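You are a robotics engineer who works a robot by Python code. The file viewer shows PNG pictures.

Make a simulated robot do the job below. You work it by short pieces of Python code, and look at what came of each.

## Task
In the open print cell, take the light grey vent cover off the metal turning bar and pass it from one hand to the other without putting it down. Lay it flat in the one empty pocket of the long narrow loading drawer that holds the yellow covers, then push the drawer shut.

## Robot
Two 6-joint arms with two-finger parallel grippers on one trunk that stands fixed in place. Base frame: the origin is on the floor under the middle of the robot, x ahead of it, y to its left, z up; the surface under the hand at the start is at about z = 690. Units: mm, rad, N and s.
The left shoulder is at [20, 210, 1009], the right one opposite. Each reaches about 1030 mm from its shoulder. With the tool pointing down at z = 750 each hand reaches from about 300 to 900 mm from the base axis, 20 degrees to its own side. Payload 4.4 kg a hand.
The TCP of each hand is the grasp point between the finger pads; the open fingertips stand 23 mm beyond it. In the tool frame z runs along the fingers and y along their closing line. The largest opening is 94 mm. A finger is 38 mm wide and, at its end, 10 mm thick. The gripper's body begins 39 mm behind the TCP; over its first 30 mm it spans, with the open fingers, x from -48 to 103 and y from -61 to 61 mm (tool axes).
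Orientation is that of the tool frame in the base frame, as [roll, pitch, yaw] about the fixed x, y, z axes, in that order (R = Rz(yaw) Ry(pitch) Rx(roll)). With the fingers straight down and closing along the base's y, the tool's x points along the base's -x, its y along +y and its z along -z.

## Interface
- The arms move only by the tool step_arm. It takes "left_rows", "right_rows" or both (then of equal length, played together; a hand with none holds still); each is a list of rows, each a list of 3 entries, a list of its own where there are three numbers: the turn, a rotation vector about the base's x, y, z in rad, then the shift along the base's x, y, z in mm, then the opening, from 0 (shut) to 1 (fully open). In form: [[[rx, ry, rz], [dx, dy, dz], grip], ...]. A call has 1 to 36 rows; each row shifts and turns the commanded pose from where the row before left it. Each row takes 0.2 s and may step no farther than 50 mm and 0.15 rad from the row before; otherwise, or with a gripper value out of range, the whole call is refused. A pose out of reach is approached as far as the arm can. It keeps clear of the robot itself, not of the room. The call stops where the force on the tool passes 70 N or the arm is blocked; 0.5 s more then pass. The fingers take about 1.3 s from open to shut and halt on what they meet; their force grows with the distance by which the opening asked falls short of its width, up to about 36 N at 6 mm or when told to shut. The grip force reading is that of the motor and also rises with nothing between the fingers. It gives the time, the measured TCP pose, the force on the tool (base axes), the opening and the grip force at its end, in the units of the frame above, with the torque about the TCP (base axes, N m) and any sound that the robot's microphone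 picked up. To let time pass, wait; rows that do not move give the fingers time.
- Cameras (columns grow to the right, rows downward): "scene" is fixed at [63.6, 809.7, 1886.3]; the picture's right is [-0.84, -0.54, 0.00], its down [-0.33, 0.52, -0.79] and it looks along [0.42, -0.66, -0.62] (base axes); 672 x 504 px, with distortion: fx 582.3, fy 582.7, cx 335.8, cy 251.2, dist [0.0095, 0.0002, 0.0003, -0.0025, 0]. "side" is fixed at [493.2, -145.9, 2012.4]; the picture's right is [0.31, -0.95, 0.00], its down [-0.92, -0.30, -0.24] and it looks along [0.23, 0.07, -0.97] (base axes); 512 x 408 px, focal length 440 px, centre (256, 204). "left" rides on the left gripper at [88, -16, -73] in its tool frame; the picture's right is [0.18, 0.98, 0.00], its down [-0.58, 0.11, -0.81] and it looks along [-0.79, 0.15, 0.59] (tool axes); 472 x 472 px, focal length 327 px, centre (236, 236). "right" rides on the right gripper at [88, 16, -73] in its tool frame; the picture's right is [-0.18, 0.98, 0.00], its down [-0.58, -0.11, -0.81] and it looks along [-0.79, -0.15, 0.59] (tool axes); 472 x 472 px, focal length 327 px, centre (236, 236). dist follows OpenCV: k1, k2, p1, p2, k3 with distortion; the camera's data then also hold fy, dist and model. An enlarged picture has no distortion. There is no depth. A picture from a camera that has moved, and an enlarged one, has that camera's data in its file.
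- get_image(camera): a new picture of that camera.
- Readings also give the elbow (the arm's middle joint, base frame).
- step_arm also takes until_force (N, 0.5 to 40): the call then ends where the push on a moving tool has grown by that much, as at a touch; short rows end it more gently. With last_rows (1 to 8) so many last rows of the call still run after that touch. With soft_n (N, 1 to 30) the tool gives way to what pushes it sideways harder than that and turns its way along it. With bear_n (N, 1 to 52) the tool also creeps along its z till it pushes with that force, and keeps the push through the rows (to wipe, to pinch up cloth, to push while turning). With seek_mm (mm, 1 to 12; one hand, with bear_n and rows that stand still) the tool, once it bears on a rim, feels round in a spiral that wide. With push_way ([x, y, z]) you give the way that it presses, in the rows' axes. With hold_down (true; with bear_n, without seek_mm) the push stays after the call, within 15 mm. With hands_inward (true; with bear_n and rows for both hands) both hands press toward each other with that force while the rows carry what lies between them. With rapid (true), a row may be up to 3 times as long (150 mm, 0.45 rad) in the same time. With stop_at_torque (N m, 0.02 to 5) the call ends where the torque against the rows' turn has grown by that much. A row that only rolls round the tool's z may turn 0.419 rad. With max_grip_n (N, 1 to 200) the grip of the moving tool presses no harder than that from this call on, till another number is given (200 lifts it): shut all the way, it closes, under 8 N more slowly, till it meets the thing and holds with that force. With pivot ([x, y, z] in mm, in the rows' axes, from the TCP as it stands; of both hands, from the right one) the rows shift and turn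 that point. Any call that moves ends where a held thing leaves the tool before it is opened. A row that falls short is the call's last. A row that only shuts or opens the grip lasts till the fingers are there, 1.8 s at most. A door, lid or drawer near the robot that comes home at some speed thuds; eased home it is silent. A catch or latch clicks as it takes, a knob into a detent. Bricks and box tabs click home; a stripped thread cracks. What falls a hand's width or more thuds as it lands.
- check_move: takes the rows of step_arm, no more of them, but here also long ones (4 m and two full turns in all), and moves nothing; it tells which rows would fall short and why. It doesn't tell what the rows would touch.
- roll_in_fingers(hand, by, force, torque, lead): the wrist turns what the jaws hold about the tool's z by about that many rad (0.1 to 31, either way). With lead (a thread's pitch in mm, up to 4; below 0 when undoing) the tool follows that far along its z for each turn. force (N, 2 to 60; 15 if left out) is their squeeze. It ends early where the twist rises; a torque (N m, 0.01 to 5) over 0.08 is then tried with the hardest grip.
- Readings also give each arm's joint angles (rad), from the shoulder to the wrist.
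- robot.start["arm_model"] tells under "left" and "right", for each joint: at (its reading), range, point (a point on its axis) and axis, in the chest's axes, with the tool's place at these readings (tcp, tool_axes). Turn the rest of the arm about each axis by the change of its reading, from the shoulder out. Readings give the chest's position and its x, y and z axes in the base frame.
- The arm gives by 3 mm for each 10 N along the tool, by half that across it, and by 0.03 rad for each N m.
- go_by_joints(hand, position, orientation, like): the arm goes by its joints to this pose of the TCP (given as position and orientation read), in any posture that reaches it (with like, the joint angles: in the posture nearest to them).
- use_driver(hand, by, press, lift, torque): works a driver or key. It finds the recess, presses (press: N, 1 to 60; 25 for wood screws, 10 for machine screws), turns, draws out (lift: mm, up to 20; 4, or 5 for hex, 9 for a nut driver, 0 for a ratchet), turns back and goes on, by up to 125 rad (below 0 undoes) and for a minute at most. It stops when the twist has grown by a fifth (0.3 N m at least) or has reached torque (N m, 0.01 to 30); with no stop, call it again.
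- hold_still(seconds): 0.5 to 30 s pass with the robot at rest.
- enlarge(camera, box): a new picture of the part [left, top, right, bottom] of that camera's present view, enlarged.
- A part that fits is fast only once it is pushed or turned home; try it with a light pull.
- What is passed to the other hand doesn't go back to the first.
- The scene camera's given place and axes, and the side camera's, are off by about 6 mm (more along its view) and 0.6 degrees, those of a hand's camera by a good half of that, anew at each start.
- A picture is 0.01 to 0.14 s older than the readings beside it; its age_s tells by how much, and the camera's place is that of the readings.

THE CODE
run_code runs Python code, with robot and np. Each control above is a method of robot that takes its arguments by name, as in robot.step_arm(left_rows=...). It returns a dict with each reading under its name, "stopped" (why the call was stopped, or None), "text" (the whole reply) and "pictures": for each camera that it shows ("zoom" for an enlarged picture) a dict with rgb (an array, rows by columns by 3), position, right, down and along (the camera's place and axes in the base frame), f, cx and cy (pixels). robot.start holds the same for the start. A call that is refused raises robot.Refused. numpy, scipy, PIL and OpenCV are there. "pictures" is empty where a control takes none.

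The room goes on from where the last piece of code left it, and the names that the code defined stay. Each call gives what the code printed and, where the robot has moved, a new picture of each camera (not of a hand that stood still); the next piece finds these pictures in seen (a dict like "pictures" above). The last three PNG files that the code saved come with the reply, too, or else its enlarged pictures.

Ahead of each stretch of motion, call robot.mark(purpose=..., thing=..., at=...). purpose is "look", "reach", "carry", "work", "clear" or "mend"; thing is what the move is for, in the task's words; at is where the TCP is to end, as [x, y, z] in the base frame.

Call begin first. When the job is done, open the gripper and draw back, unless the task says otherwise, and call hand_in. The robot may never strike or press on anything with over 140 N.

Request:
begin()

```text
The code runs in /workdir/runs/start0.
time_s: 0.0
left_position: [499.2, 180.7, 1306.3]
left_orientation: [-3.141, -0.001, 3.049]
left_wrist_force: [0.3, 0.5, 0.0]
left_torque: [0.0, 0.04, -0.01]
left_finger_gap: 93.7
left_grasp_force: 0.0
left_joint angles: [-0.508, 0.204, 0.0, 1.569, -0.304, 1.545, 0.452]
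left_elbow: [135.4, 301.1, 1456.2]
right_position: [555.4, -340.1, 1296.8]
right_orientation: [3.141, -0.001, 3.048]
right_wrist_force: [0.0, -0.1, -1.1]
right_torque: [0.01, -0.02, 0.02]
right_finger_gap: 93.9
right_grasp_force: 0.1
right_joint angles: [-0.192, 0.257, 0.0, 1.381, -0.344, 1.574, 0.295]
right_elbow: [173.6, -334.0, 1432.4]
chest position: [-0.1, 0.3, 1008.8]
chest axes: [[1.0, 0.0, 0.0], [0.0, 1.0, 0.0], [0.0, 0.0, 1.0]]
at 0 s; pictures: scene, right, left, side
```

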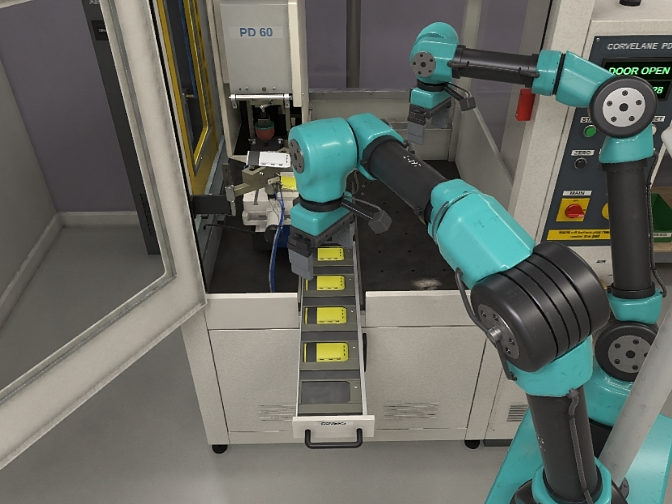

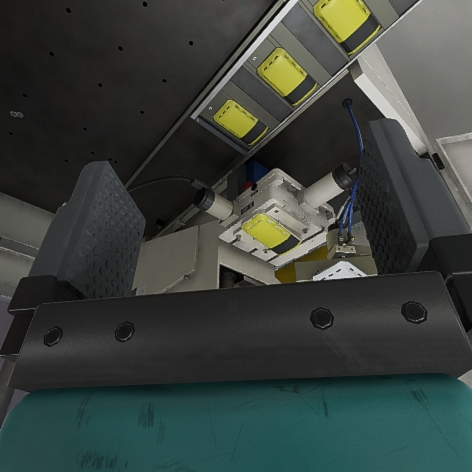

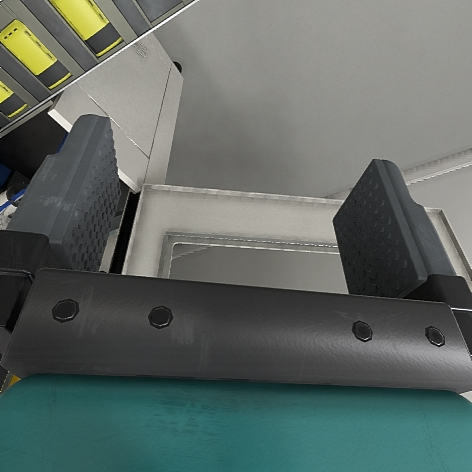

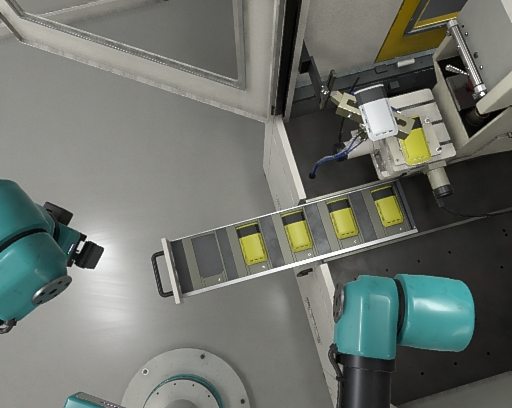

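```python
import json
from PIL import Image
s=robot.start
print(s.keys())
print(s['arm_model'])
for k,v in s['pictures'].items():
    print(k,{a:b for a,b in v.items() if a!='rgb'})
def zoom(cam,box,name):
    r=robot.enlarge(camera=cam,box=box)
    p=r['pictures']['zoom']
    Image.fromarray(p['rgb']).save(name+'.png')
    print(name,p['rgb'].shape,{a:b for a,b in p.items() if a!='rgb'})
    return p
z1=zoom('scene',[215,125,325,235],'z1')
z2=zoom('side',[310,60,440,190],'z2')
```

```text
dict_keys(['stopped', 'text', 'time_s', 'left_position', 'left_orientation', 'left_wrist_force', 'left_torque', 'left_finger_gap', 'left_grasp_force', 'left_joint angles', 'left_elbow', 'right_position', 'right_orientation', 'right_wrist_force', 'right_torque', 'right_finger_gap', 'right_grasp_force', 'right_joint angles', 'right_elbow', 'chest position', 'chest axes', 'pictures', 'arm_model'])
{'left': {'at': [-0.50859, 0.2042, 0.0, 1.5694, -0.30421, 1.54462, 0.45169], 'range': [[-2.25147, 2.25147], [-1.46608, 2.05949], [0.0, 0.0], [0.03491, 2.56563], [-2.86234, 2.86234], [-2.00713, 2.00713], [-3.00197, 3.00197]], 'point': [[20.0, 148.4, -167.7], [20.0, 209.6, 0.0], [44.8, 243.7, 133.8], [137.9, 302.0, 444.9], [246.5, 250.7, 480.9], [498.5, 180.9, 474.4], [498.6, 180.9, 404.4]], 'axis': [[0.0, 0.3429, 0.9394], [0.487, 0.8205, -0.2995], [0.0, 0.0, 0.0], [0.487, 0.8205, -0.2995], [-0.8555, 0.5172, 0.0257], [0.5173, 0.8558, -0.0001], [-0.0003, 0.0003, 1.0]], 'slides': [False, False, False, False, False, False, False], 'tcp': [498.6, 180.8, 297.4], 'tool_axes': [[-0.9958, 0.0918, -0.0003], [0.0918, 0.9958, -0.0003], [0.0003, -0.0003, -1.0]]}, 'right': {'at': [-0.19268, 0.25744, 0.0, 1.38021, -0.34331, 1.57359, 0.29548], 'range': [[-2.25147, 2.25147], [-1.46608, 2.05949], [0.0, 0.0], [0.03491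, 2.56563], [-2.86234, 2.86234], [-2.00713, 2.00713], [-3.00197, 3.00197]], 'point': [[20.0, -148.4, -167.7], [20.0, -209.6, 0.0], [55.0, -249.7, 129.8], [175.7, -332.6, 425.4], [294.5, -322.1, 464.3], [555.5, -340.3, 465.0], [555.5, -340.3, 395.0]], 'axis': [[0.0, 0.3429, -0.9394], [-0.1914, 0.922, 0.3366], [0.0, 0.0, 0.0], [-0.1914, 0.922, 0.3366], [0.9793, 0.2023, 0.0027], [-0.2023, 0.9793, 0.0], [0.0, 0.0, -1.0]], 'slides': [False, False, False, False, False, False, False], 'tcp': [555.5, -340.3, 288.0], 'tool_axes': [[-0.9958, 0.0916, 0.0], [0.0916, 0.9958, 0.0], [0.0, 0.0, -1.0]]}}
scene {'position': array([  63.6,  809.7, 1886.3]), 'right': array([-0.8439, -0.5365,  0.    ]), 'down': array([-0.3318,  0.5219, -0.7859]), 'along': array([ 0.4216, -0.6632, -0.6184]), 'f': 582.3, 'cx': 335.8, 'cy': 251.2, 'fy': 582.7, 'dist': array([ 0.0095,  0.0002,  0.0003, -0.0025,  0.    ]), 'model': 'radial', 'age_s': 0.087}
right {'position': array([ 469.1, -316.3, 1370.3]), 'right': array([ 0.2742,  0.9616, -0.    ]), 'down': array([ 0.57  , -0.1625,  0.8054]), 'along': array([ 0.7746, -0.2209, -0.5927]), 'f': 326.6, 'cx': 236.0, 'cy': 236.0, 'age_s': 0.112}
left {'position': array([ 409.5,  172.9, 1379.2]), 'right': array([-9.350e-02,  9.957e-01,  1.000e-04]), 'down': array([0.5884, 0.0552, 0.8066]), 'along': array([ 0.8032,  0.0754, -0.591 ]), 'f': 326.6, 'cx': 236.0, 'cy': 236.0, 'age_s': 0.099}
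side {'position': array([ 493.2, -145.9, 2012.4]), 'right': array([ 0.3075, -0.9515,  0.    ]), 'down': array([-0.9243, -0.2987, -0.2375]), 'along': array([ 0.2259,  0.073 , -0.9714]), 'f': 440.4, 'cx': 256.0, 'cy': 204.0, 'age_s': 0.114}
z1 (506, 672, 3) {'position': array([  63.6,  809.7, 1886.3]), 'right': array([-0.8439, -0.5365,  0.    ]), 'down': array([-0.3318,  0.5219, -0.7859]), 'along': array([ 0.4216, -0.6632, -0.6184]), 'f': 2679.2, 'cx': 638.1, 'cy': 580.0, 'age_s': 0.087}
z2 (408, 512, 3) {'position': array([ 493.2, -145.9, 2012.4]), 'right': array([ 0.3075, -0.9515,  0.    ]), 'down': array([-0.9243, -0.2987, -0.2375]), 'along': array([ 0.2259,  0.073 , -0.9714]), 'f': 1382.1, 'cx': -117.5, 'cy': 451.9, 'age_s': 0.114}
at 0 s; pictures: z1.png, z2.png
```

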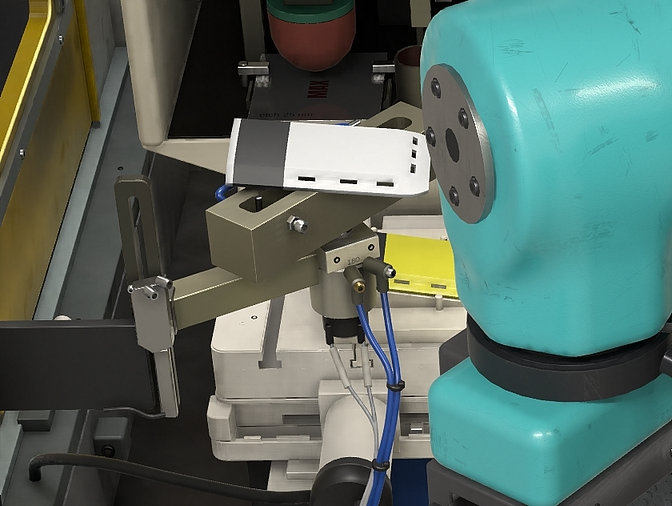

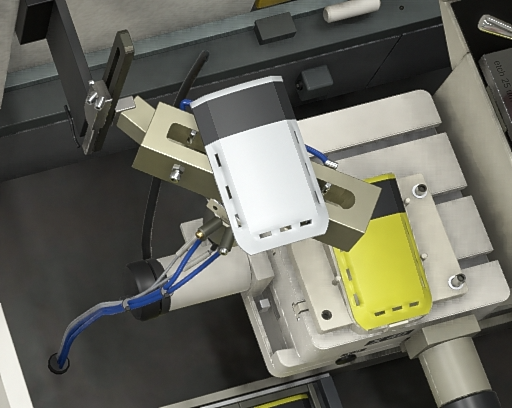

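```python
z3=zoom('side',[345,78,415,148],'z3')
z4=zoom('side',[140,195,300,315],'z4')
z5=zoom('scene',[270,325,400,455],'z5')
```

```text
z3 (408, 512, 3) {'position': array([ 493.2, -145.9, 2012.4]), 'right': array([ 0.3075, -0.9515,  0.    ]), 'down': array([-0.9243, -0.2987, -0.2375]), 'along': array([ 0.2259,  0.073 , -0.9714]), 'f': 2566.7, 'cx': -466.7, 'cy': 734.4, 'age_s': 0.114}
z4 (408, 512, 3) {'position': array([ 493.2, -145.9, 2012.4]), 'right': array([ 0.3075, -0.9515,  0.    ]), 'down': array([-0.9243, -0.2987, -0.2375]), 'along': array([ 0.2259,  0.073 , -0.9714]), 'f': 1409.2, 'cx': 371.2, 'cy': 40.8, 'age_s': 0.114}
z5 (506, 672, 3) {'position': array([  63.6,  809.7, 1886.3]), 'right': array([-0.8439, -0.5365,  0.    ]), 'down': array([-0.3318,  0.5219, -0.7859]), 'along': array([ 0.4216, -0.6632, -0.6184]), 'f': 2268.2, 'cx': 338.5, 'cy': -287.0, 'age_s': 0.087}
at 0 s; pictures: z3.png, z4.png, z5.png
```

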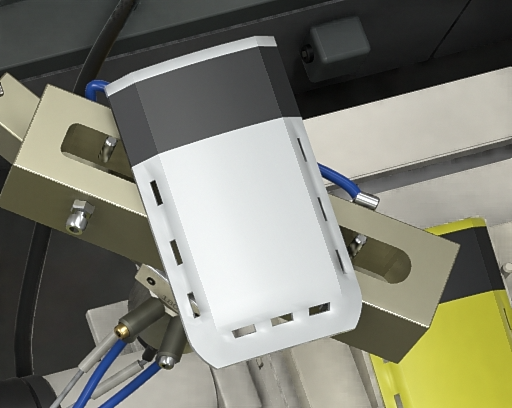

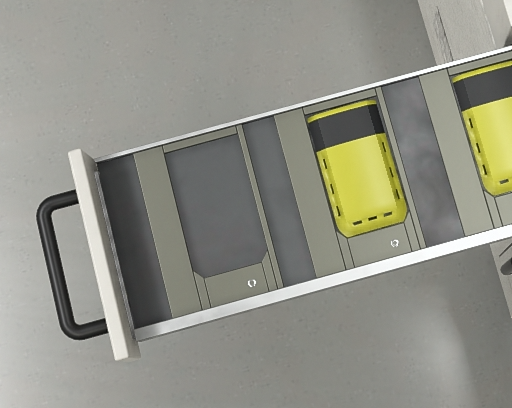

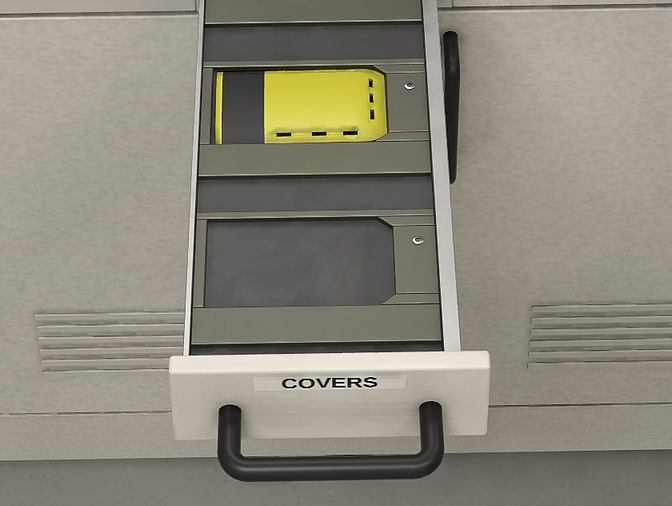

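```python
z6=zoom('side',[180,215,275,290],'z6')
z7=zoom('scene',[285,335,380,410],'z7')
z8=zoom('scene',[232,135,304,189],'z8')
```

```text
z6 (408, 512, 3) {'position': array([ 493.2, -145.9, 2012.4]), 'right': array([ 0.3075, -0.9515,  0.    ]), 'down': array([-0.9243, -0.2987, -0.2375]), 'along': array([ 0.2259,  0.073 , -0.9714]), 'f': 2373.3, 'cx': 409.6, 'cy': -57.4, 'age_s': 0.114}
z7 (506, 672, 3) {'position': array([  63.6,  809.7, 1886.3]), 'right': array([-0.8439, -0.5365,  0.    ]), 'down': array([-0.3318,  0.5219, -0.7859]), 'along': array([ 0.4216, -0.6632, -0.6184]), 'f': 3929.0, 'cx': 357.7, 'cy': -564.7, 'age_s': 0.087}
z8 (506, 672, 3) {'position': array([  63.6,  809.7, 1886.3]), 'right': array([-0.8439, -0.5365,  0.    ]), 'down': array([-0.3318,  0.5219, -0.7859]), 'along': array([ 0.4216, -0.6632, -0.6184]), 'f': 5445.7, 'cx': 968.5, 'cy': 1085.5, 'age_s': 0.087}
at 0 s; pictures: z6.png, z7.png, z8.png
```

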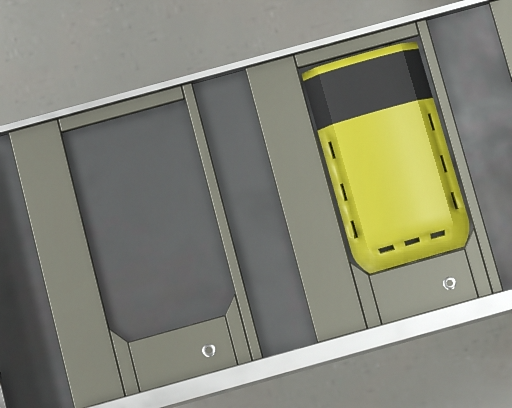

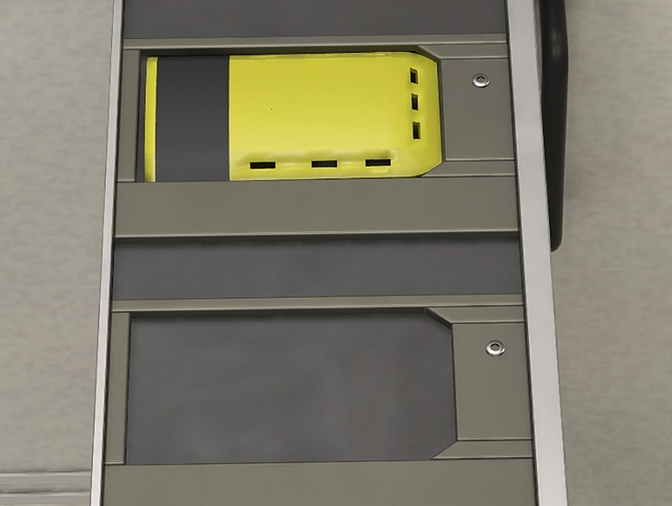

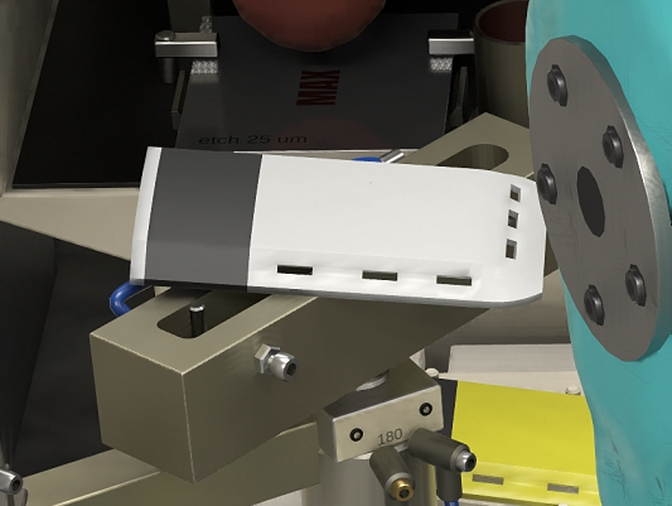

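```python
np.set_printoptions(precision=2,suppress=True,linewidth=150)
def ray(p,uv):
    d=p['right']*(uv[0]-p['cx'])/p['f']+p['down']*(uv[1]-p['cy'])/p.get('fy',p['f'])+p['along']
    return np.array(p['position'],float),d/np.linalg.norm(d)
def tri(*obs):
    A=np.zeros((3,3));b=np.zeros(3);rs=[]
    for p,uv in obs:
        o,d=ray(p,uv);M=np.eye(3)-np.outer(d,d);A+=M;b+=M@o;rs.append((o,M))
    x=np.linalg.solve(A,b)
    return x,np.array([np.linalg.norm(M@(x-o)) for o,M in rs])
def proj(p,X):
    v=np.array(X,float)-p['position'];z=v@p['along']
    return np.stack([p['cx']+p['f']*(v@p['right'])/z,p['cy']+p.get('fy',p['f'])*(v@p['down'])/z],-1)
def onz(p,uv,z):
    o,d=ray(p,uv);return o+d*(z-o[2])/d[2]
pairs={'e1':((z3,(245,331)),(z8,(511,249))),'e2':((z3,(282,319)),(z8,(513,218))),'e3':((z3,(319,309)),(z8,(515,192))),
's1':((z3,(156,193)),(z8,(295,269))),'s2':((z3,(176,252)),(z8,(380,275))),'s3':((z3,(193,305)),(z8,(454,280))),
'band':((z3,(131,166)),(z8,(246,288))),'c_near':((z3,(104,87)),(z8,(131,280))),
'bar1':((z3,(48,85)),(z8,(90,333))),'bar2':((z3,(14,163)),(z8,(182,373))),'bar2b':((z3,(-2,203)),(z8,(193,483))),'bar3':((z3,(460,243)),(z8,(487,113))),
'screw_e':((z6,(208.5,350.5)),(z7,(495,348))),'screw_y':((z6,(449.5,283.5)),(z7,(481,80))),
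'pk1':((z6,(129,342)),(z7,(457,440))),'pk2':((z6,(226,315)),(z7,(452,323))),'pk3':((z6,(235,294)),(z7,(426,308))),'pk4':((z6,(109,329)),(z7,(433,459))),
'pk5':((z6,(62,132)),(z7,(125,464))),'pk6':((z6,(185,98)),(z7,(130,313))),
'ye1':((z6,(386,250)),(z7,(417,131))),'ye2':((z6,(412,241)),(z7,(415,102))),'ye3':((z6,(437,235)),(z7,(414,76))),
'ys1':((z6,(333,150)),(z7,(263,165))),'ys2':((z6,(344,192)),(z7,(324,163))),'ys3':((z6,(353,230)),(z7,(378,162))),
'front1':((z4,(68,152)),(z5,(169,372))),'front2':((z4,(116,360)),(z5,(490,366))),
}
P={}
for k,v in pairs.items():
    x,e=tri(*v);P[k]=x;print(k,x,e)
```

```text
e1 [ 928.5  -288.88 1103.84] [8.54 8.54]
e2 [ 936.3  -300.62 1106.18] [8.6 8.6]
e3 [ 944.38 -312.83 1106.64] [8.52 8.52]
s1 [ 970.92 -242.26 1107.19] [8.76 8.76]
s2 [ 951.09 -255.95 1104.54] [8.77 8.77]
s3 [ 933.38 -267.73 1102.41] [8.55 8.55]
band [ 980.31 -230.72 1103.89] [9.07 9.07]
c_near [1006.97 -212.07 1107.62] [9.22 9.22]
bar1 [1005.51 -191.52 1100.66] [8.86 8.86]
bar2 [ 969.37 -187.79 1100.84] [9.04 9.04]
bar2b [ 969.89 -187.94 1064.37] [9.21 9.21]
bar3 [ 990.4  -359.39 1098.9 ] [9.39 9.39]
screw_e [538.18 -17.01 700.96] [8.87 8.87]
screw_y [ 613.2  -131.16  699.59] [9.08 9.08]
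pk1 [529.04  25.9  699.5 ] [9.07 9.07]
pk2 [559.13 -19.79 698.99] [9.16 9.16]
pk3 [571.43 -20.8  698.75] [9.23 9.23]
pk4 [532.03  38.44 700.24] [9.34 9.34]
pk5 [626.7   99.96 699.4 ] [9.28 9.28]
pk6 [665.98  41.07 698.33] [9.42 9.42]
ye1 [619.67 -92.38 701.99] [9.1 9.1]
ye2 [ 628.49 -104.6   702.44] [9.37 9.37]
ye3 [ 636.12 -116.6   702.11] [9.13 9.13]
ys1 [663.54 -47.08 698.98] [9.38 9.38]
ys2 [643.15 -60.26 699.76] [9.23 9.23]
ys3 [624.78 -71.54 700.54] [9.02 9.02]
front1 [596.43 175.88 743.15] [8.83 8.83]
front2 [436.69  70.45 743.4 ] [8.79 8.79]
at 0 s; pictures: none, as the robot has not moved
```

```python
r1=zoom('right',[290,215,390,315],'r1')
r2=zoom('right',[190,30,330,170],'r2')
l1=zoom('left',[0,0,140,140],'l1')
```

```text
r1 (472, 472, 3) {'position': array([ 469.1, -316.3, 1370.3]), 'right': array([ 0.27,  0.96, -0.  ]), 'down': array([ 0.57, -0.16,  0.81]), 'along': array([ 0.77, -0.22, -0.59]), 'f': 1541.6, 'cx': -254.9, 'cy': 99.1, 'age_s': 0.112}
r2 (472, 472, 3) {'position': array([ 469.1, -316.3, 1370.3]), 'right': array([ 0.27,  0.96, -0.  ]), 'down': array([ 0.57, -0.16,  0.81]), 'along': array([ 0.77, -0.22, -0.59]), 'f': 1101.1, 'cx': 155.1, 'cy': 694.5, 'age_s': 0.112}
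l1 (472, 472, 3) {'position': array([ 409.5,  172.9, 1379.2]), 'right': array([-0.09,  1.  ,  0.  ]), 'down': array([0.59, 0.06, 0.81]), 'along': array([ 0.8 ,  0.08, -0.59]), 'f': 1101.1, 'cx': 795.7, 'cy': 795.7, 'age_s': 0.099}
at 0 s; pictures: r1.png, r2.png, l1.png
```

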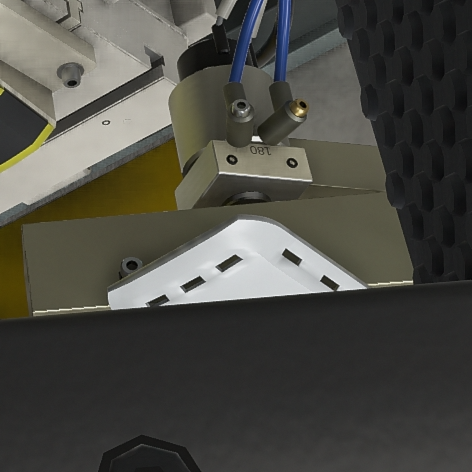

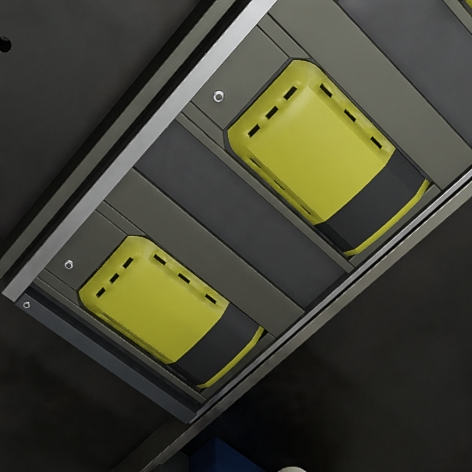

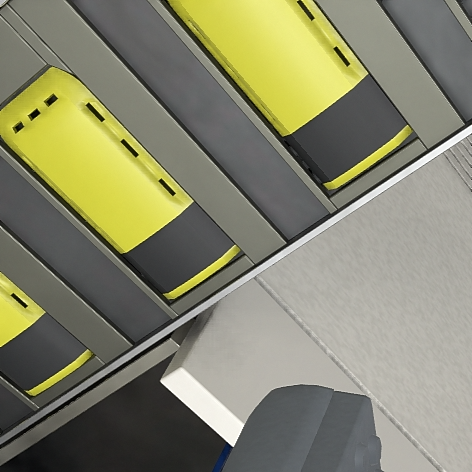

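```python
z9=zoom('side',[275,165,425,285],'z9')
z10=zoom('scene',[275,235,395,335],'z10')
r3=zoom('right',[290,0,400,110],'r3')
```

```text
z9 (408, 512, 3) {'position': array([ 493.2, -145.9, 2012.4]), 'right': array([ 0.31, -0.95,  0.  ]), 'down': array([-0.92, -0.3 , -0.24]), 'along': array([ 0.23,  0.07, -0.97]), 'f': 1497.2, 'cx': -63.6, 'cy': 132.6, 'age_s': 0.114}
z10 (506, 672, 3) {'position': array([  63.6,  809.7, 1886.3]), 'right': array([-0.84, -0.54,  0.  ]), 'down': array([-0.33,  0.52, -0.79]), 'along': array([ 0.42, -0.66, -0.62]), 'f': 2946.0, 'cx': 339.8, 'cy': 81.7, 'age_s': 0.087}
r3 (472, 472, 3) {'position': array([ 469.1, -316.3, 1370.3]), 'right': array([ 0.27,  0.96, -0.  ]), 'down': array([ 0.57, -0.16,  0.81]), 'along': array([ 0.77, -0.22, -0.59]), 'f': 1401.5, 'cx': -231.7, 'cy': 1012.7, 'age_s': 0.112}
at 0 s; pictures: z9.png, z10.png, r3.png
```

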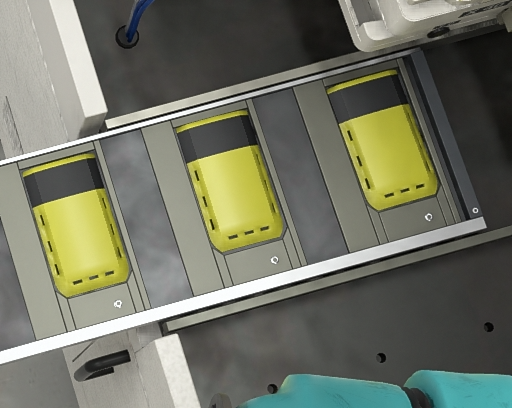

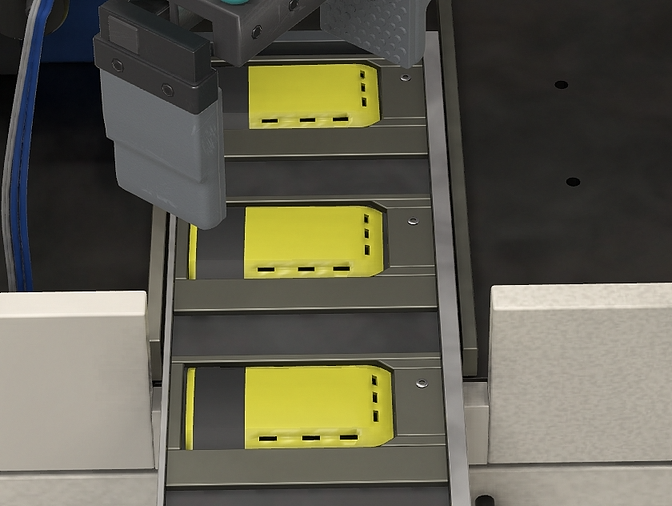

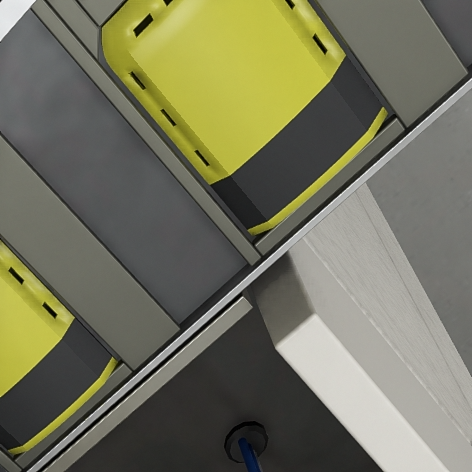

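```python
from scipy.optimize import least_squares
from scipy.spatial.transform import Rotation as Ro
from scipy import ndimage as ndi
def blob(p,uv,rad=14):
    g=p['rgb'].astype(float)[...,:2].mean(2);u,v=int(round(uv[0])),int(round(uv[1]))
    u0,v0=max(u-rad,0),max(v-rad,0);w=g[v0:v+rad+1,u0:u+rad+1]
    lo=g[max(v-2,0):v+3,max(u-2,0):u+3].min();hi=np.percentile(w,70)
    lab,n=ndi.label(w<(lo+hi)/2)
    best=None
    for i in range(1,n+1):
        yy,xx=np.nonzero(lab==i);c=np.array([xx.mean()+u0,yy.mean()+v0]);d=np.linalg.norm(c-uv)
        if best is None or d<best[0]:best=(d,c)
    return best[1] if best and best[0]<3 else np.array(uv,float)
OBS=[] # cam, pic, name, uv
def add(cam,p,d,ref=True):
    for k,uv in d.items():
        isslot=k.split('_')[-1] in('e1','e2','e3','s1','s2','s3','t1','t2','t3')
        OBS.append((cam,p,k,(blob(p,uv,22) if (ref and isslot) else np.array(uv,float))+0.5))
add('side',z3,dict(g_e1=(245,331),g_e2=(282,319),g_e3=(319,309),g_s1=(156,193),g_s2=(176,252),g_s3=(193,305),bar1=(48,85),bar2=(14,163),bar3=(460,243),brass=(121,331),steel=(166,361)),False)
add('scene',z8,dict(g_e1=(511,249),g_e2=(513,218),g_e3=(515,192),g_s1=(295,269),g_s2=(380,275),g_s3=(454,280),bar1=(90,333),bar2=(182,373),bar3=(487,113),brass=(403,492),steel=(467,462)),False)
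add('right',r1,dict(g_e1=(230,263),g_e2=(193,284),g_s3=(292,257),g_s2=(330,284),brass=(301,107),steel=(241,106)),False)
add('side',z6,dict(screw0=(208.5,350.5),screw1=(449.5,283.5),pk1=(129,342),pk2=(226,315),pk3=(235,294),pk4=(109,329),pk5=(62,132),pk6=(185,98),y1_e1=(386,250),y1_e2=(412,241),y1_e3=(437,235),y1_s1=(333,150),y1_s2=(344,192),y1_s3=(353,230)))
add('scene',z7,dict(screw0=(495,348),screw1=(481,80),pk1=(457,440),pk2=(452,323),pk3=(426,308),pk4=(433,459),pk5=(125,464),pk6=(130,313),y1_e1=(417,131),y1_e2=(415,102),y1_e3=(414,76),y1_s1=(263,165),y1_s2=(324,163),y1_s3=(378,162)))
add('side',z9,dict(y2_e1=(79,280),y2_e2=(95,276),y2_e3=(111,271),y2_s1=(43,218),y2_s2=(51,245),y2_s3=(56,267),screw2=(118,304),y3_e1=(232,237),y3_e2=(248,232),y3_e3=(264,228),y3_s1=(194,174),y3_s2=(202,200),y3_s3=(209,224),screw3=(275,260),y4_e1=(389,196),y4_e2=(405,191),y4_e3=(421,187),y4_s1=(351,134),y4_s2=(360,161),y4_s3=(367,183),screw4=(429,217)))
add('scene',z10,dict(y2_e3=(374,380),y2_e2=(375,397),y2_e1=(376,416),y2_s1=(268,438),y2_s2=(311,438),y2_s3=(349,437),screw2=(422,383),y3_e3=(366,219),y3_e2=(366.5,233.5),y3_e1=(367,250),y3_s1=(266,269),y3_s2=(306,269),y3_s3=(341,268),screw3=(413,221),y4_e3=(363,75),y4_e2=(363.5,87),y4_e1=(364.5,102),y4_s1=(270,120),y4_s2=(307,120),y4_s3=(340,119),screw4=(405,77)))
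add('right',r2,dict(y3_e1=(290,93),y3_e2=(272,112),y3_e3=(254,130),y3_s3=(326,91),y3_s2=(350,115),y3_s1=(376,143),screw3=(219,96),y4_e1=(128,262),y4_e2=(114,277),y4_e3=(100,292),y4_s3=(160,260),y4_s2=(184,279),y4_s1=(211,299),screw4=(69,264)))
add('left',l1,dict(y2_e1=(51,100),y2_e2=(35,114),y2_e3=(18,127),y2_s3=(95,112),y2_s2=(130,148),y2_s1=(167,187),y1_s1=(342,57),y1_s2=(305,10),y3_s1=(19,300)))
add('side',z4,dict(front1=(68,152),front2=(116,360)));add('scene',z5,dict(front1=(169,372),front2=(490,366)))
CAMS=['scene','side','left','right']
def corr(p,c):
    B=np.stack([p['right'],p['down'],p['along']],1)
    U,_,Vt=np.linalg.svd(B);B=U@Vt
    B2=B@Ro.from_rotvec(c[3:]).as_matrix()
    q=dict(p);q['position']=np.array(p['position'])+B@c[:3];q['right'],q['down'],q['along']=B2.T
    return q
def bundle(extra=None):
    global C,X
    from collections import Counter
    cnt=Counter(o[2] for o in OBS);names=[k for k in cnt if cnt[k]>1]
    obs=[o for o in OBS if o[2] in names]
    X0=np.array([tri(*[(o[1],o[3]) for o in obs if o[2]==k])[0] for k in names])
    def res(v):
        c=v[:24].reshape(4,6);Xs=v[24:].reshape(-1,3);r=[];cache={}
        for cam,p,k,uv in obs:
            if id(p) not in cache:cache[id(p)]=corr(p,c[CAMS.index(cam)])
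            q=cache[id(p)];x=Xs[names.index(k)]
            dist=(x-q['position'])@q['along'];sig=np.hypot(0.7,0.25*q['f']/dist)
            r+=list((proj(q,x)-uv)/sig)
        for i in range(4):
            sc=1 if i<2 else .55
            r+=list(c[i]/(sc*np.array([4,4,7,.0065,.0065,.0065])))
        if extra:r+=list(extra(dict(zip(CAMS,c)),dict(zip(names,Xs))))
        return np.array(r)
    sol=least_squares(res,np.r_[np.zeros(24),X0.ravel()],x_scale=np.r_[np.tile([1,1,1,.001,.001,.001],4),np.ones(X0.size)],loss='soft_l1',f_scale=2.5)
    C=dict(zip(CAMS,sol.x[:24].reshape(4,6)));X=dict(zip(names,sol.x[24:].reshape(-1,3)))
    r=res(sol.x);print('rms',np.sqrt((r**2).mean()))
    for i,o in enumerate(obs):
        if np.abs(r[2*i:2*i+2]).max()>3:print('bad',o[0],o[2],r[2*i:2*i+2])
    for k in C:print(k,C[k][:3],np.degrees(C[k][3:]))
    cov=np.linalg.inv(sol.jac.T@sol.jac);sd=np.sqrt(np.diag(cov))[24:].reshape(-1,3)
    return dict(zip(names,sd))
sd=bundle()
for k in X:print(k,X[k],sd[k])
```

```text
rms 0.35284370263052517
scene [-4.3  -3.75  1.32] [ 0.31 -0.35  0.3 ]
side [-1.    0.37  1.9 ] [-0.05  0.06 -0.04]
left [ 0.43 -0.79 -0.95] [ 0.08 -0.03  0.11]
right [-0.75 -0.27 -0.62] [-0.1   0.16 -0.21]
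g_e1 [ 928.85 -283.24 1117.8 ] [3.75 2.37 3.06]
g_e2 [ 936.87 -295.31 1119.58] [3.8  2.41 3.07]
g_e3 [ 944.77 -307.26 1120.36] [3.88 2.5  3.15]
g_s1 [ 971.43 -237.72 1120.3 ] [3.9  2.32 3.1 ]
g_s2 [ 951.78 -251.34 1117.76] [3.83 2.33 3.08]
g_s3 [ 934.25 -263.05 1115.59] [3.76 2.33 3.07]
bar1 [1005.99 -187.59 1113.5 ] [4.01 2.26 3.11]
bar2 [ 970.16 -184.   1113.51] [3.83 2.21 3.07]
bar3 [ 990.15 -353.15 1113.07] [4.19 2.72 3.31]
brass [ 946.57 -246.92 1049.7 ] [3.87 2.37 3.35]
steel [ 938.57 -267.48 1051.41] [3.85 2.4  3.34]
screw0 [544.93 -15.95 714.23] [2.89 2.28 4.88]
screw1 [ 619.17 -128.75  714.23] [3.07 2.38 4.91]
pk1 [535.85  26.51 712.37] [2.87 2.28 4.9 ]
pk2 [565.66 -18.69 712.39] [2.93 2.28 4.89]
pk3 [577.84 -19.67 712.24] [2.96 2.29 4.89]
pk4 [538.77  38.91 712.99] [2.88 2.29 4.89]
pk5 [632.69 100.12 712.32] [3.11 2.35 4.89]
pk6 [671.58  41.82 711.89] [3.21 2.31 4.88]
y1_e1 [626.25 -90.3  716.49] [3.08 2.33 4.88]
y1_e2 [ 634.24 -102.2   717.25] [3.1  2.35 4.88]
y1_e3 [ 642.29 -114.32  716.64] [3.13 2.36 4.89]
y1_s1 [669.02 -44.71 714.02] [3.19 2.28 4.88]
y1_s2 [648.77 -58.25 714.19] [3.13 2.28 4.89]
y1_s3 [631.11 -70.21 714.09] [3.09 2.32 4.89]
y2_e1 [ 704.1  -207.06  716.38] [3.37 2.59 5.01]
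y2_e2 [ 712.19 -219.21  716.96] [3.4  2.63 5.02]
y2_e3 [ 720.14 -231.27  716.62] [3.44 2.67 5.04]
y2_s1 [ 747.46 -162.18  713.46] [3.51 2.5  5.01]
y2_s2 [ 727.16 -175.36  713.67] [3.44 2.52 5.02]
y2_s3 [ 709.61 -187.19  713.47] [3.38 2.55 5.02]
screw2 [ 696.96 -246.54  713.43] [3.38 2.7  5.08]
y3_e1 [ 784.19 -325.35  716.11] [3.72 2.9  5.15]
y3_e2 [ 792.1  -337.58  716.52] [3.77 2.96 5.18]
y3_e3 [ 799.99 -349.75  716.03] [3.81 3.01 5.21]
y3_s1 [ 827.82 -280.82  713.36] [3.87 2.8  5.13]
y3_s2 [ 807.74 -293.93  713.4 ] [3.8  2.82 5.15]
y3_s3 [ 789.74 -305.5   713.26] [3.73 2.84 5.15]
screw3 [ 776.08 -365.68  713.47] [3.73 3.06 5.24]
y4_e1 [ 862.53 -446.67  715.94] [4.24 3.52 5.49]
y4_e2 [ 870.59 -458.45  716.48] [4.3  3.59 5.53]
y4_e3 [ 878.9  -470.64  715.41] [4.36 3.67 5.58]
y4_s1 [ 904.93 -400.95  713.4 ] [4.39 3.35 5.46]
y4_s2 [ 884.78 -414.47  713.56] [4.31 3.39 5.46]
y4_s3 [ 867.24 -426.42  713.61] [4.23 3.43 5.47]
screw4 [ 854.51 -484.8   714.01] [4.26 3.73 5.6 ]
front1 [602.55 175.27 754.65] [3.01 2.42 4.71]
front2 [444.02  70.28 754.6 ] [2.7  2.29 4.73]
at 0 s; pictures: none, as the robot has not moved
```

```python
a=X['screw4']-X['screw0'];a[2]=0;U=a/np.linalg.norm(a);W=np.array([-U[1],U[0],0]);Z=np.array([0,0,1.])
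print(U,W,np.degrees(np.arctan2(W[1],W[0])))
def cell(x):return np.array([x@U,x@W,x[2]])
def base(c):return c[0]*U+c[1]*W+c[2]*Z
for k in X:
    if k[:2] not in('y3','y4'):print(k,cell(X[k]))
def up(p,box,s,name):
    im=Image.fromarray(p['rgb']).crop(box);im=im.resize((im.width*s,im.height*s),Image.BICUBIC);im.save(name+'.png')
up(z8,(100,120,580,360),2,'a');up(z3,(80,20,400,390),3,'b')
r4=zoom('right',[305,245,375,300],'r4')
```

```text
[ 0.55 -0.83  0.  ] [0.83 0.55 0.  ] 33.43653927791878
g_e1 [ 748.17  619.05 1117.8 ]
g_e2 [ 762.66  619.09 1119.58]
g_e3 [ 776.99  619.11 1120.36]
g_s1 [ 733.64  679.67 1120.3 ]
g_s2 [ 734.18  655.76 1117.76]
g_s3 [ 734.3   634.69 1115.59]
bar1 [ 710.86  736.13 1113.5 ]
bar2 [ 688.11  708.21 1113.51]
bar3 [ 840.29  631.69 1113.07]
brass [ 727.63  653.85 1049.7 ]
steel [ 740.37  635.85 1051.41]
screw0 [313.58 445.95 714.23]
screw1 [448.61 445.75 714.23]
pk1 [273.14 461.77 712.37]
pk2 [327.29 461.74 712.39]
pk3 [334.81 471.37 712.24]
pk4 [264.4  471.04 712.99]
pk5 [265.07 583.15 712.32]
pk6 [335.15 583.47 711.89]
y1_e1 [420.43 472.85 716.49]
y1_e2 [434.77 472.96 717.25]
y1_e3 [449.31 473.   716.64]
y1_s1 [405.95 533.66 714.02]
y1_s2 [406.09 509.3  714.19]
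y1_s3 [406.34 487.97 714.09]
y2_e1 [560.76 473.48 716.38]
y2_e2 [575.35 473.53 716.96]
y2_e3 [589.8  473.52 716.62]
y2_s1 [547.2  534.39 713.46]
y2_s2 [547.01 510.19 713.67]
y2_s3 [547.21 489.02 713.47]
screw2 [589.77 445.76 713.43]
screw3 [732.78 446.14 713.47]
screw4 [875.41 445.95 714.01]
front1 [185.75 599.4  754.65]
front2 [186.01 409.25 754.6 ]
r4 (472, 472, 3) {'position': array([ 469.1, -316.3, 1370.3]), 'right': array([ 0.27,  0.96, -0.  ]), 'down': array([ 0.57, -0.16,  0.81]), 'along': array([ 0.77, -0.22, -0.59]), 'f': 2202.3, 'cx': -465.3, 'cy': -10.1, 'age_s': 0.112}
at 0 s; pictures: a.png, b.png, r4.png
```

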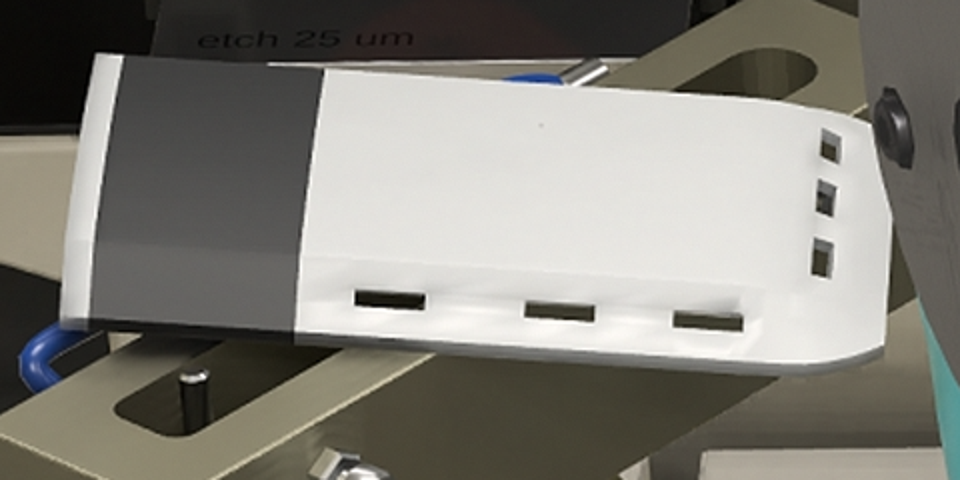

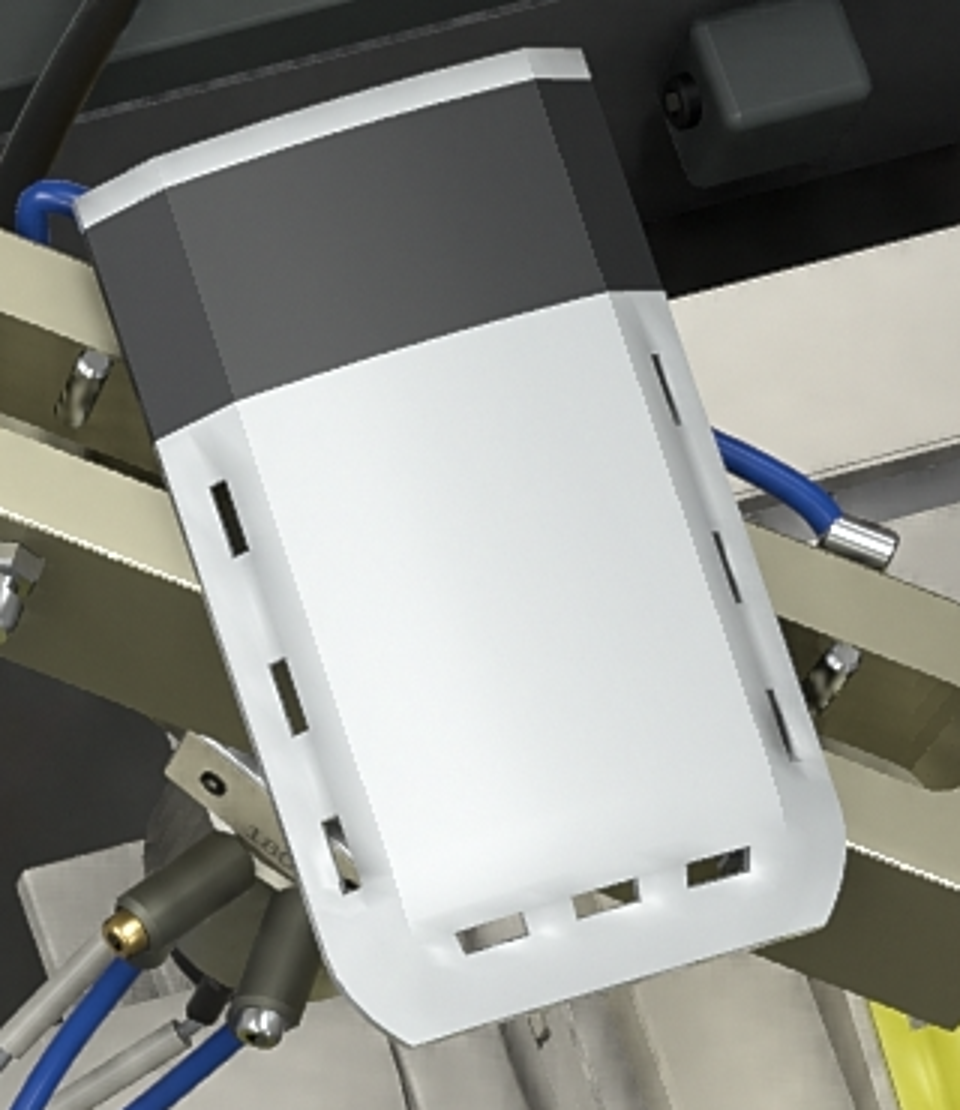

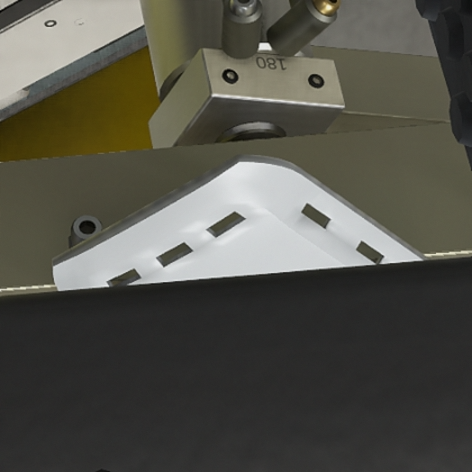

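```python
cz3,cz8,cr4,cz6,cz7,cz4,cz5=corr(z3,C['side']),corr(z8,C['scene']),corr(r4,C['right']),corr(z6,C['side']),corr(z7,C['scene']),corr(z4,C['side']),corr(z5,C['scene'])
A_=lambda u,v:(cz8,(100+u/2,120+v/2))
B_=lambda u,v:(cz3,(80+u/3,20+v/3))
G={}
for k,o in dict(darkcorner=(A_(60,317),B_(75,203)),darkband=(A_(90,318),B_(84,231)),band_edge=(A_(296,332),B_(157,441)),band_crease=(A_(300,254),B_(236,402)),
   ventcorner=(A_(884,344),B_(415,1044),(cr4,(241,162))),ventcorner2=(B_(826,924),(cr4,(53,266))),band_crease2=(A_(324,69),B_(609,292)),dark_crease2=(A_(96,53),B_(524,48)),
   pin=(A_(194,376),B_(94,364)),chamf=(A_(790,364),B_(335,980),(cr4,(296,171)))).items():
    x,e=tri(*o);G[k]=x;print(k,cell(x),e)
for k,uv,z in [('fardark',(582,50),1123),('farband',(666,293),1119),('farchamf',(845,830),1113),('barfar1',(745,522),1113.3),('barfar2',(845,842),1113.3),('barnear',(195,588),1113.3)]:
    print(k,cell(onz(*B_(*uv),z)))
print('bar4',cell(onz(cz3,(430,327),1113.3)))
print('barbottom',cell(tri((cz3,(-2,203)),(cz8,(193,483)))[0]))
# yellow
for k,o in dict(ycorner=((cz6,(303,73)),(cz7,(145,185))),yband2=((cz6,(433,97)),(cz7,(230,55))),ycrease2=((cz6,(401,44)),(cz7,(147,60)))).items():
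    x,e=tri(*o);print(k,cell(x),e)
l2=zoom('left',[0,15,80,95],'l2')
r5=zoom('right',[245,35,325,115],'r5')
r6=zoom('right',[305,0,385,80],'r6')
```

```text
darkcorner [ 728.64  726.11 1120.93] [0.21 0.21]
darkband [ 728.49  721.98 1120.86] [0.06 0.06]
band_edge [ 729.27  693.2  1117.73] [0.07 0.07]
band_crease [ 737.58  692.55 1125.6 ] [0.06 0.06]
ventcorner [ 736.8   610.23 1110.09] [0.03 0.18 0.18]
ventcorner2 [ 790.09  610.38 1114.  ] [0.03 0.03]
band_crease2 [ 786.11  692.98 1129.06] [0.12 0.12]
dark_crease2 [ 785.35  725.88 1132.67] [0.02 0.02]
pin [ 727.16  707.93 1111.98] [0.06 0.06]
chamf [ 730.36  622.18 1110.35] [1.22 1.31 0.15]
fardark [ 796.7   728.02 1123.  ]
farband [ 797.48  694.91 1119.  ]
farchamf [ 797.14  621.93 1113.  ]
barfar1 [ 799.07  664.66 1113.3 ]
barfar2 [ 796.46  620.31 1113.3 ]
barnear [ 729.12  674.65 1113.3 ]
bar4 [ 817.51  603.5  1113.3 ]
barbottom [ 688.37  708.79 1077.74]
ycorner [401.57 580.2  708.84] [0.29 0.29]
yband2 [467.55 547.39 711.43] [0.29 0.29]
ycrease2 [458.1  580.   719.24] [0.22 0.22]
l2 (472, 472, 3) {'position': array([ 409.5,  172.9, 1379.2]), 'right': array([-0.09,  1.  ,  0.  ]), 'down': array([0.59, 0.06, 0.81]), 'along': array([ 0.8 ,  0.08, -0.59]), 'f': 1927.0, 'cx': 1392.4, 'cy': 1303.9, 'age_s': 0.099}
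r5 (472, 472, 3) {'position': array([ 469.1, -316.3, 1370.3]), 'right': array([ 0.27,  0.96, -0.  ]), 'down': array([ 0.57, -0.16,  0.81]), 'along': array([ 0.77, -0.22, -0.59]), 'f': 1927.0, 'cx': -53.1, 'cy': 1185.9, 'age_s': 0.112}
r6 (472, 472, 3) {'position': array([ 469.1, -316.3, 1370.3]), 'right': array([ 0.27,  0.96, -0.  ]), 'down': array([ 0.57, -0.16,  0.81]), 'along': array([ 0.77, -0.22, -0.59]), 'f': 1927.0, 'cx': -407.1, 'cy': 1392.4, 'age_s': 0.112}
at 0 s; pictures: l2.png, r5.png, r6.png
```

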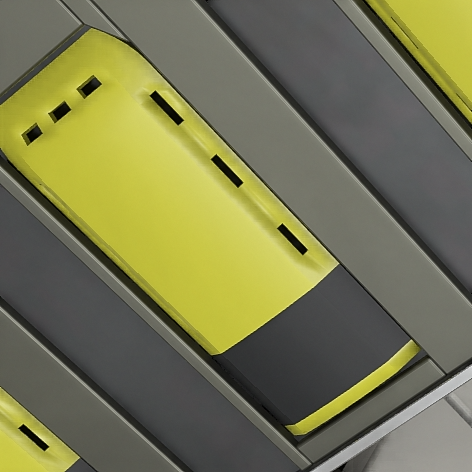

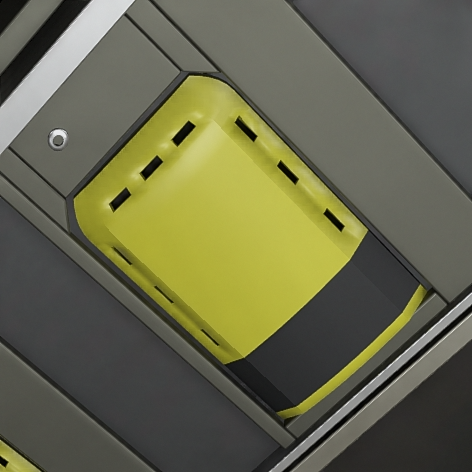

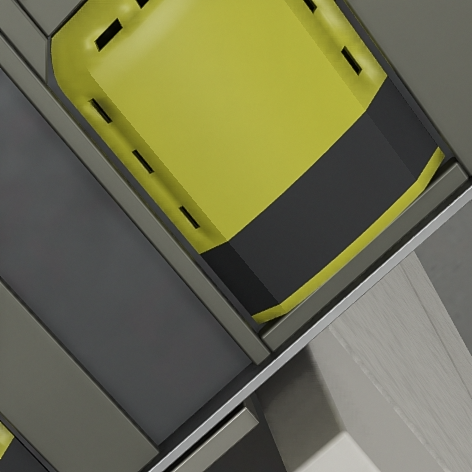

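```python
f1=zoom('scene',[275,195,395,290],'f1')
f2=zoom('scene',[385,70,485,150],'f2')
f3=zoom('scene',[170,60,400,300],'f3')
```

```text
f1 (506, 672, 3) {'position': array([  63.6,  809.7, 1886.3]), 'right': array([-0.84, -0.54,  0.  ]), 'down': array([-0.33,  0.52, -0.79]), 'along': array([ 0.42, -0.66, -0.62]), 'f': 3101.7, 'cx': 340.0, 'cy': 299.0, 'age_s': 0.087}
f2 (506, 672, 3) {'position': array([  63.6,  809.7, 1886.3]), 'right': array([-0.84, -0.54,  0.  ]), 'down': array([-0.33,  0.52, -0.79]), 'along': array([ 0.42, -0.66, -0.62]), 'f': 3682.5, 'cx': -292.5, 'cy': 1145.2, 'age_s': 0.087}
f3 (506, 672, 3) {'position': array([  63.6,  809.7, 1886.3]), 'right': array([-0.84, -0.54,  0.  ]), 'down': array([-0.33,  0.52, -0.79]), 'along': array([ 0.42, -0.66, -0.62]), 'f': 1227.5, 'cx': 442.4, 'cy': 402.6, 'age_s': 0.087}
at 0 s; pictures: f1.png, f2.png, f3.png
```

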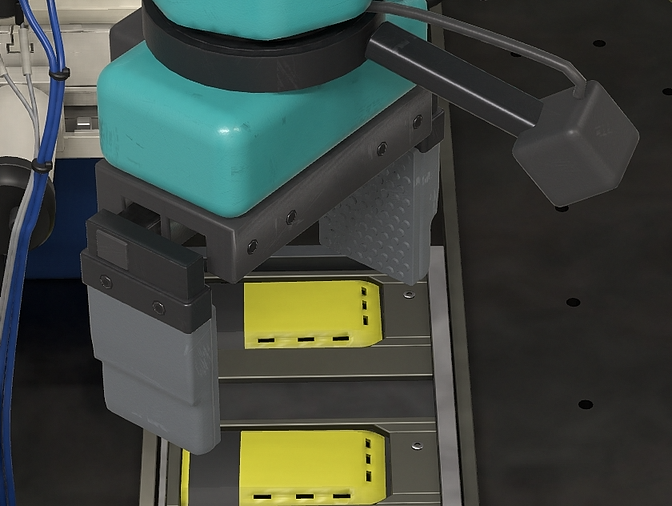

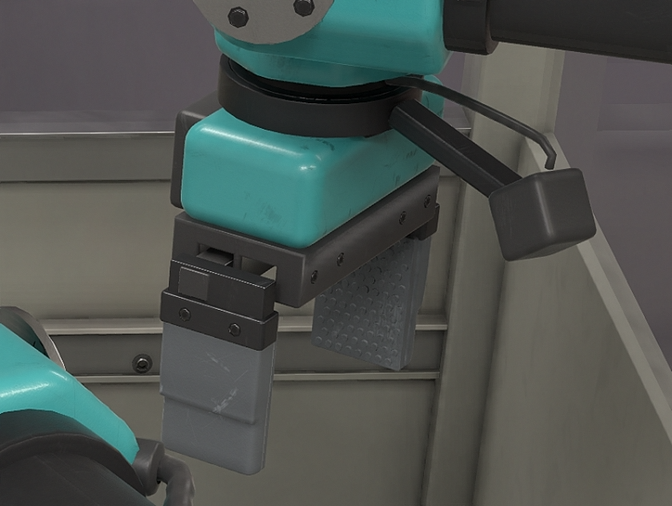

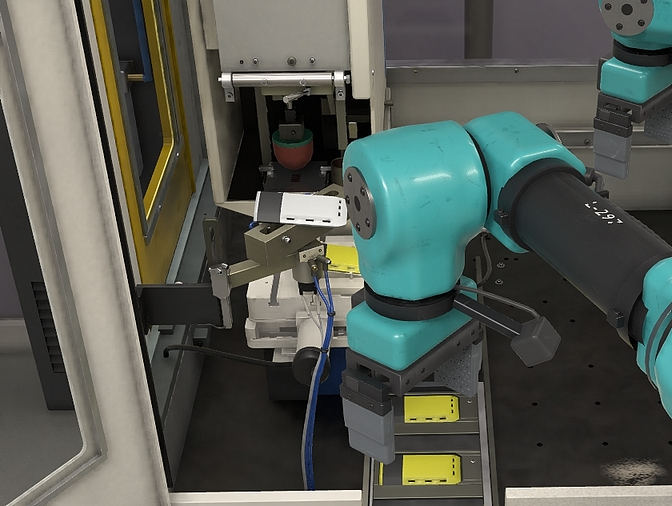

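```python
f4=zoom('right',[0,140,180,320],'f4')
f5=zoom('right',[282,100,472,290],'f5')
f6=zoom('side',[250,0,512,260],'f6')
```

```text
f4 (472, 472, 3) {'position': array([ 469.1, -316.3, 1370.3]), 'right': array([ 0.27,  0.96, -0.  ]), 'down': array([ 0.57, -0.16,  0.81]), 'along': array([ 0.77, -0.22, -0.59]), 'f': 856.4, 'cx': 618.8, 'cy': 251.7, 'age_s': 0.112}
f5 (472, 472, 3) {'position': array([ 469.1, -316.3, 1370.3]), 'right': array([ 0.27,  0.96, -0.  ]), 'down': array([ 0.57, -0.16,  0.81]), 'along': array([ 0.77, -0.22, -0.59]), 'f': 811.4, 'cx': -114.3, 'cy': 337.9, 'age_s': 0.112}
f6 (408, 512, 3) {'position': array([ 493.2, -145.9, 2012.4]), 'right': array([ 0.31, -0.95,  0.  ]), 'down': array([-0.92, -0.3 , -0.24]), 'along': array([ 0.23,  0.07, -0.97]), 'f': 691.0, 'cx': 110.3, 'cy': 320.1, 'age_s': 0.114}
at 0 s; pictures: f4.png, f5.png, f6.png
```

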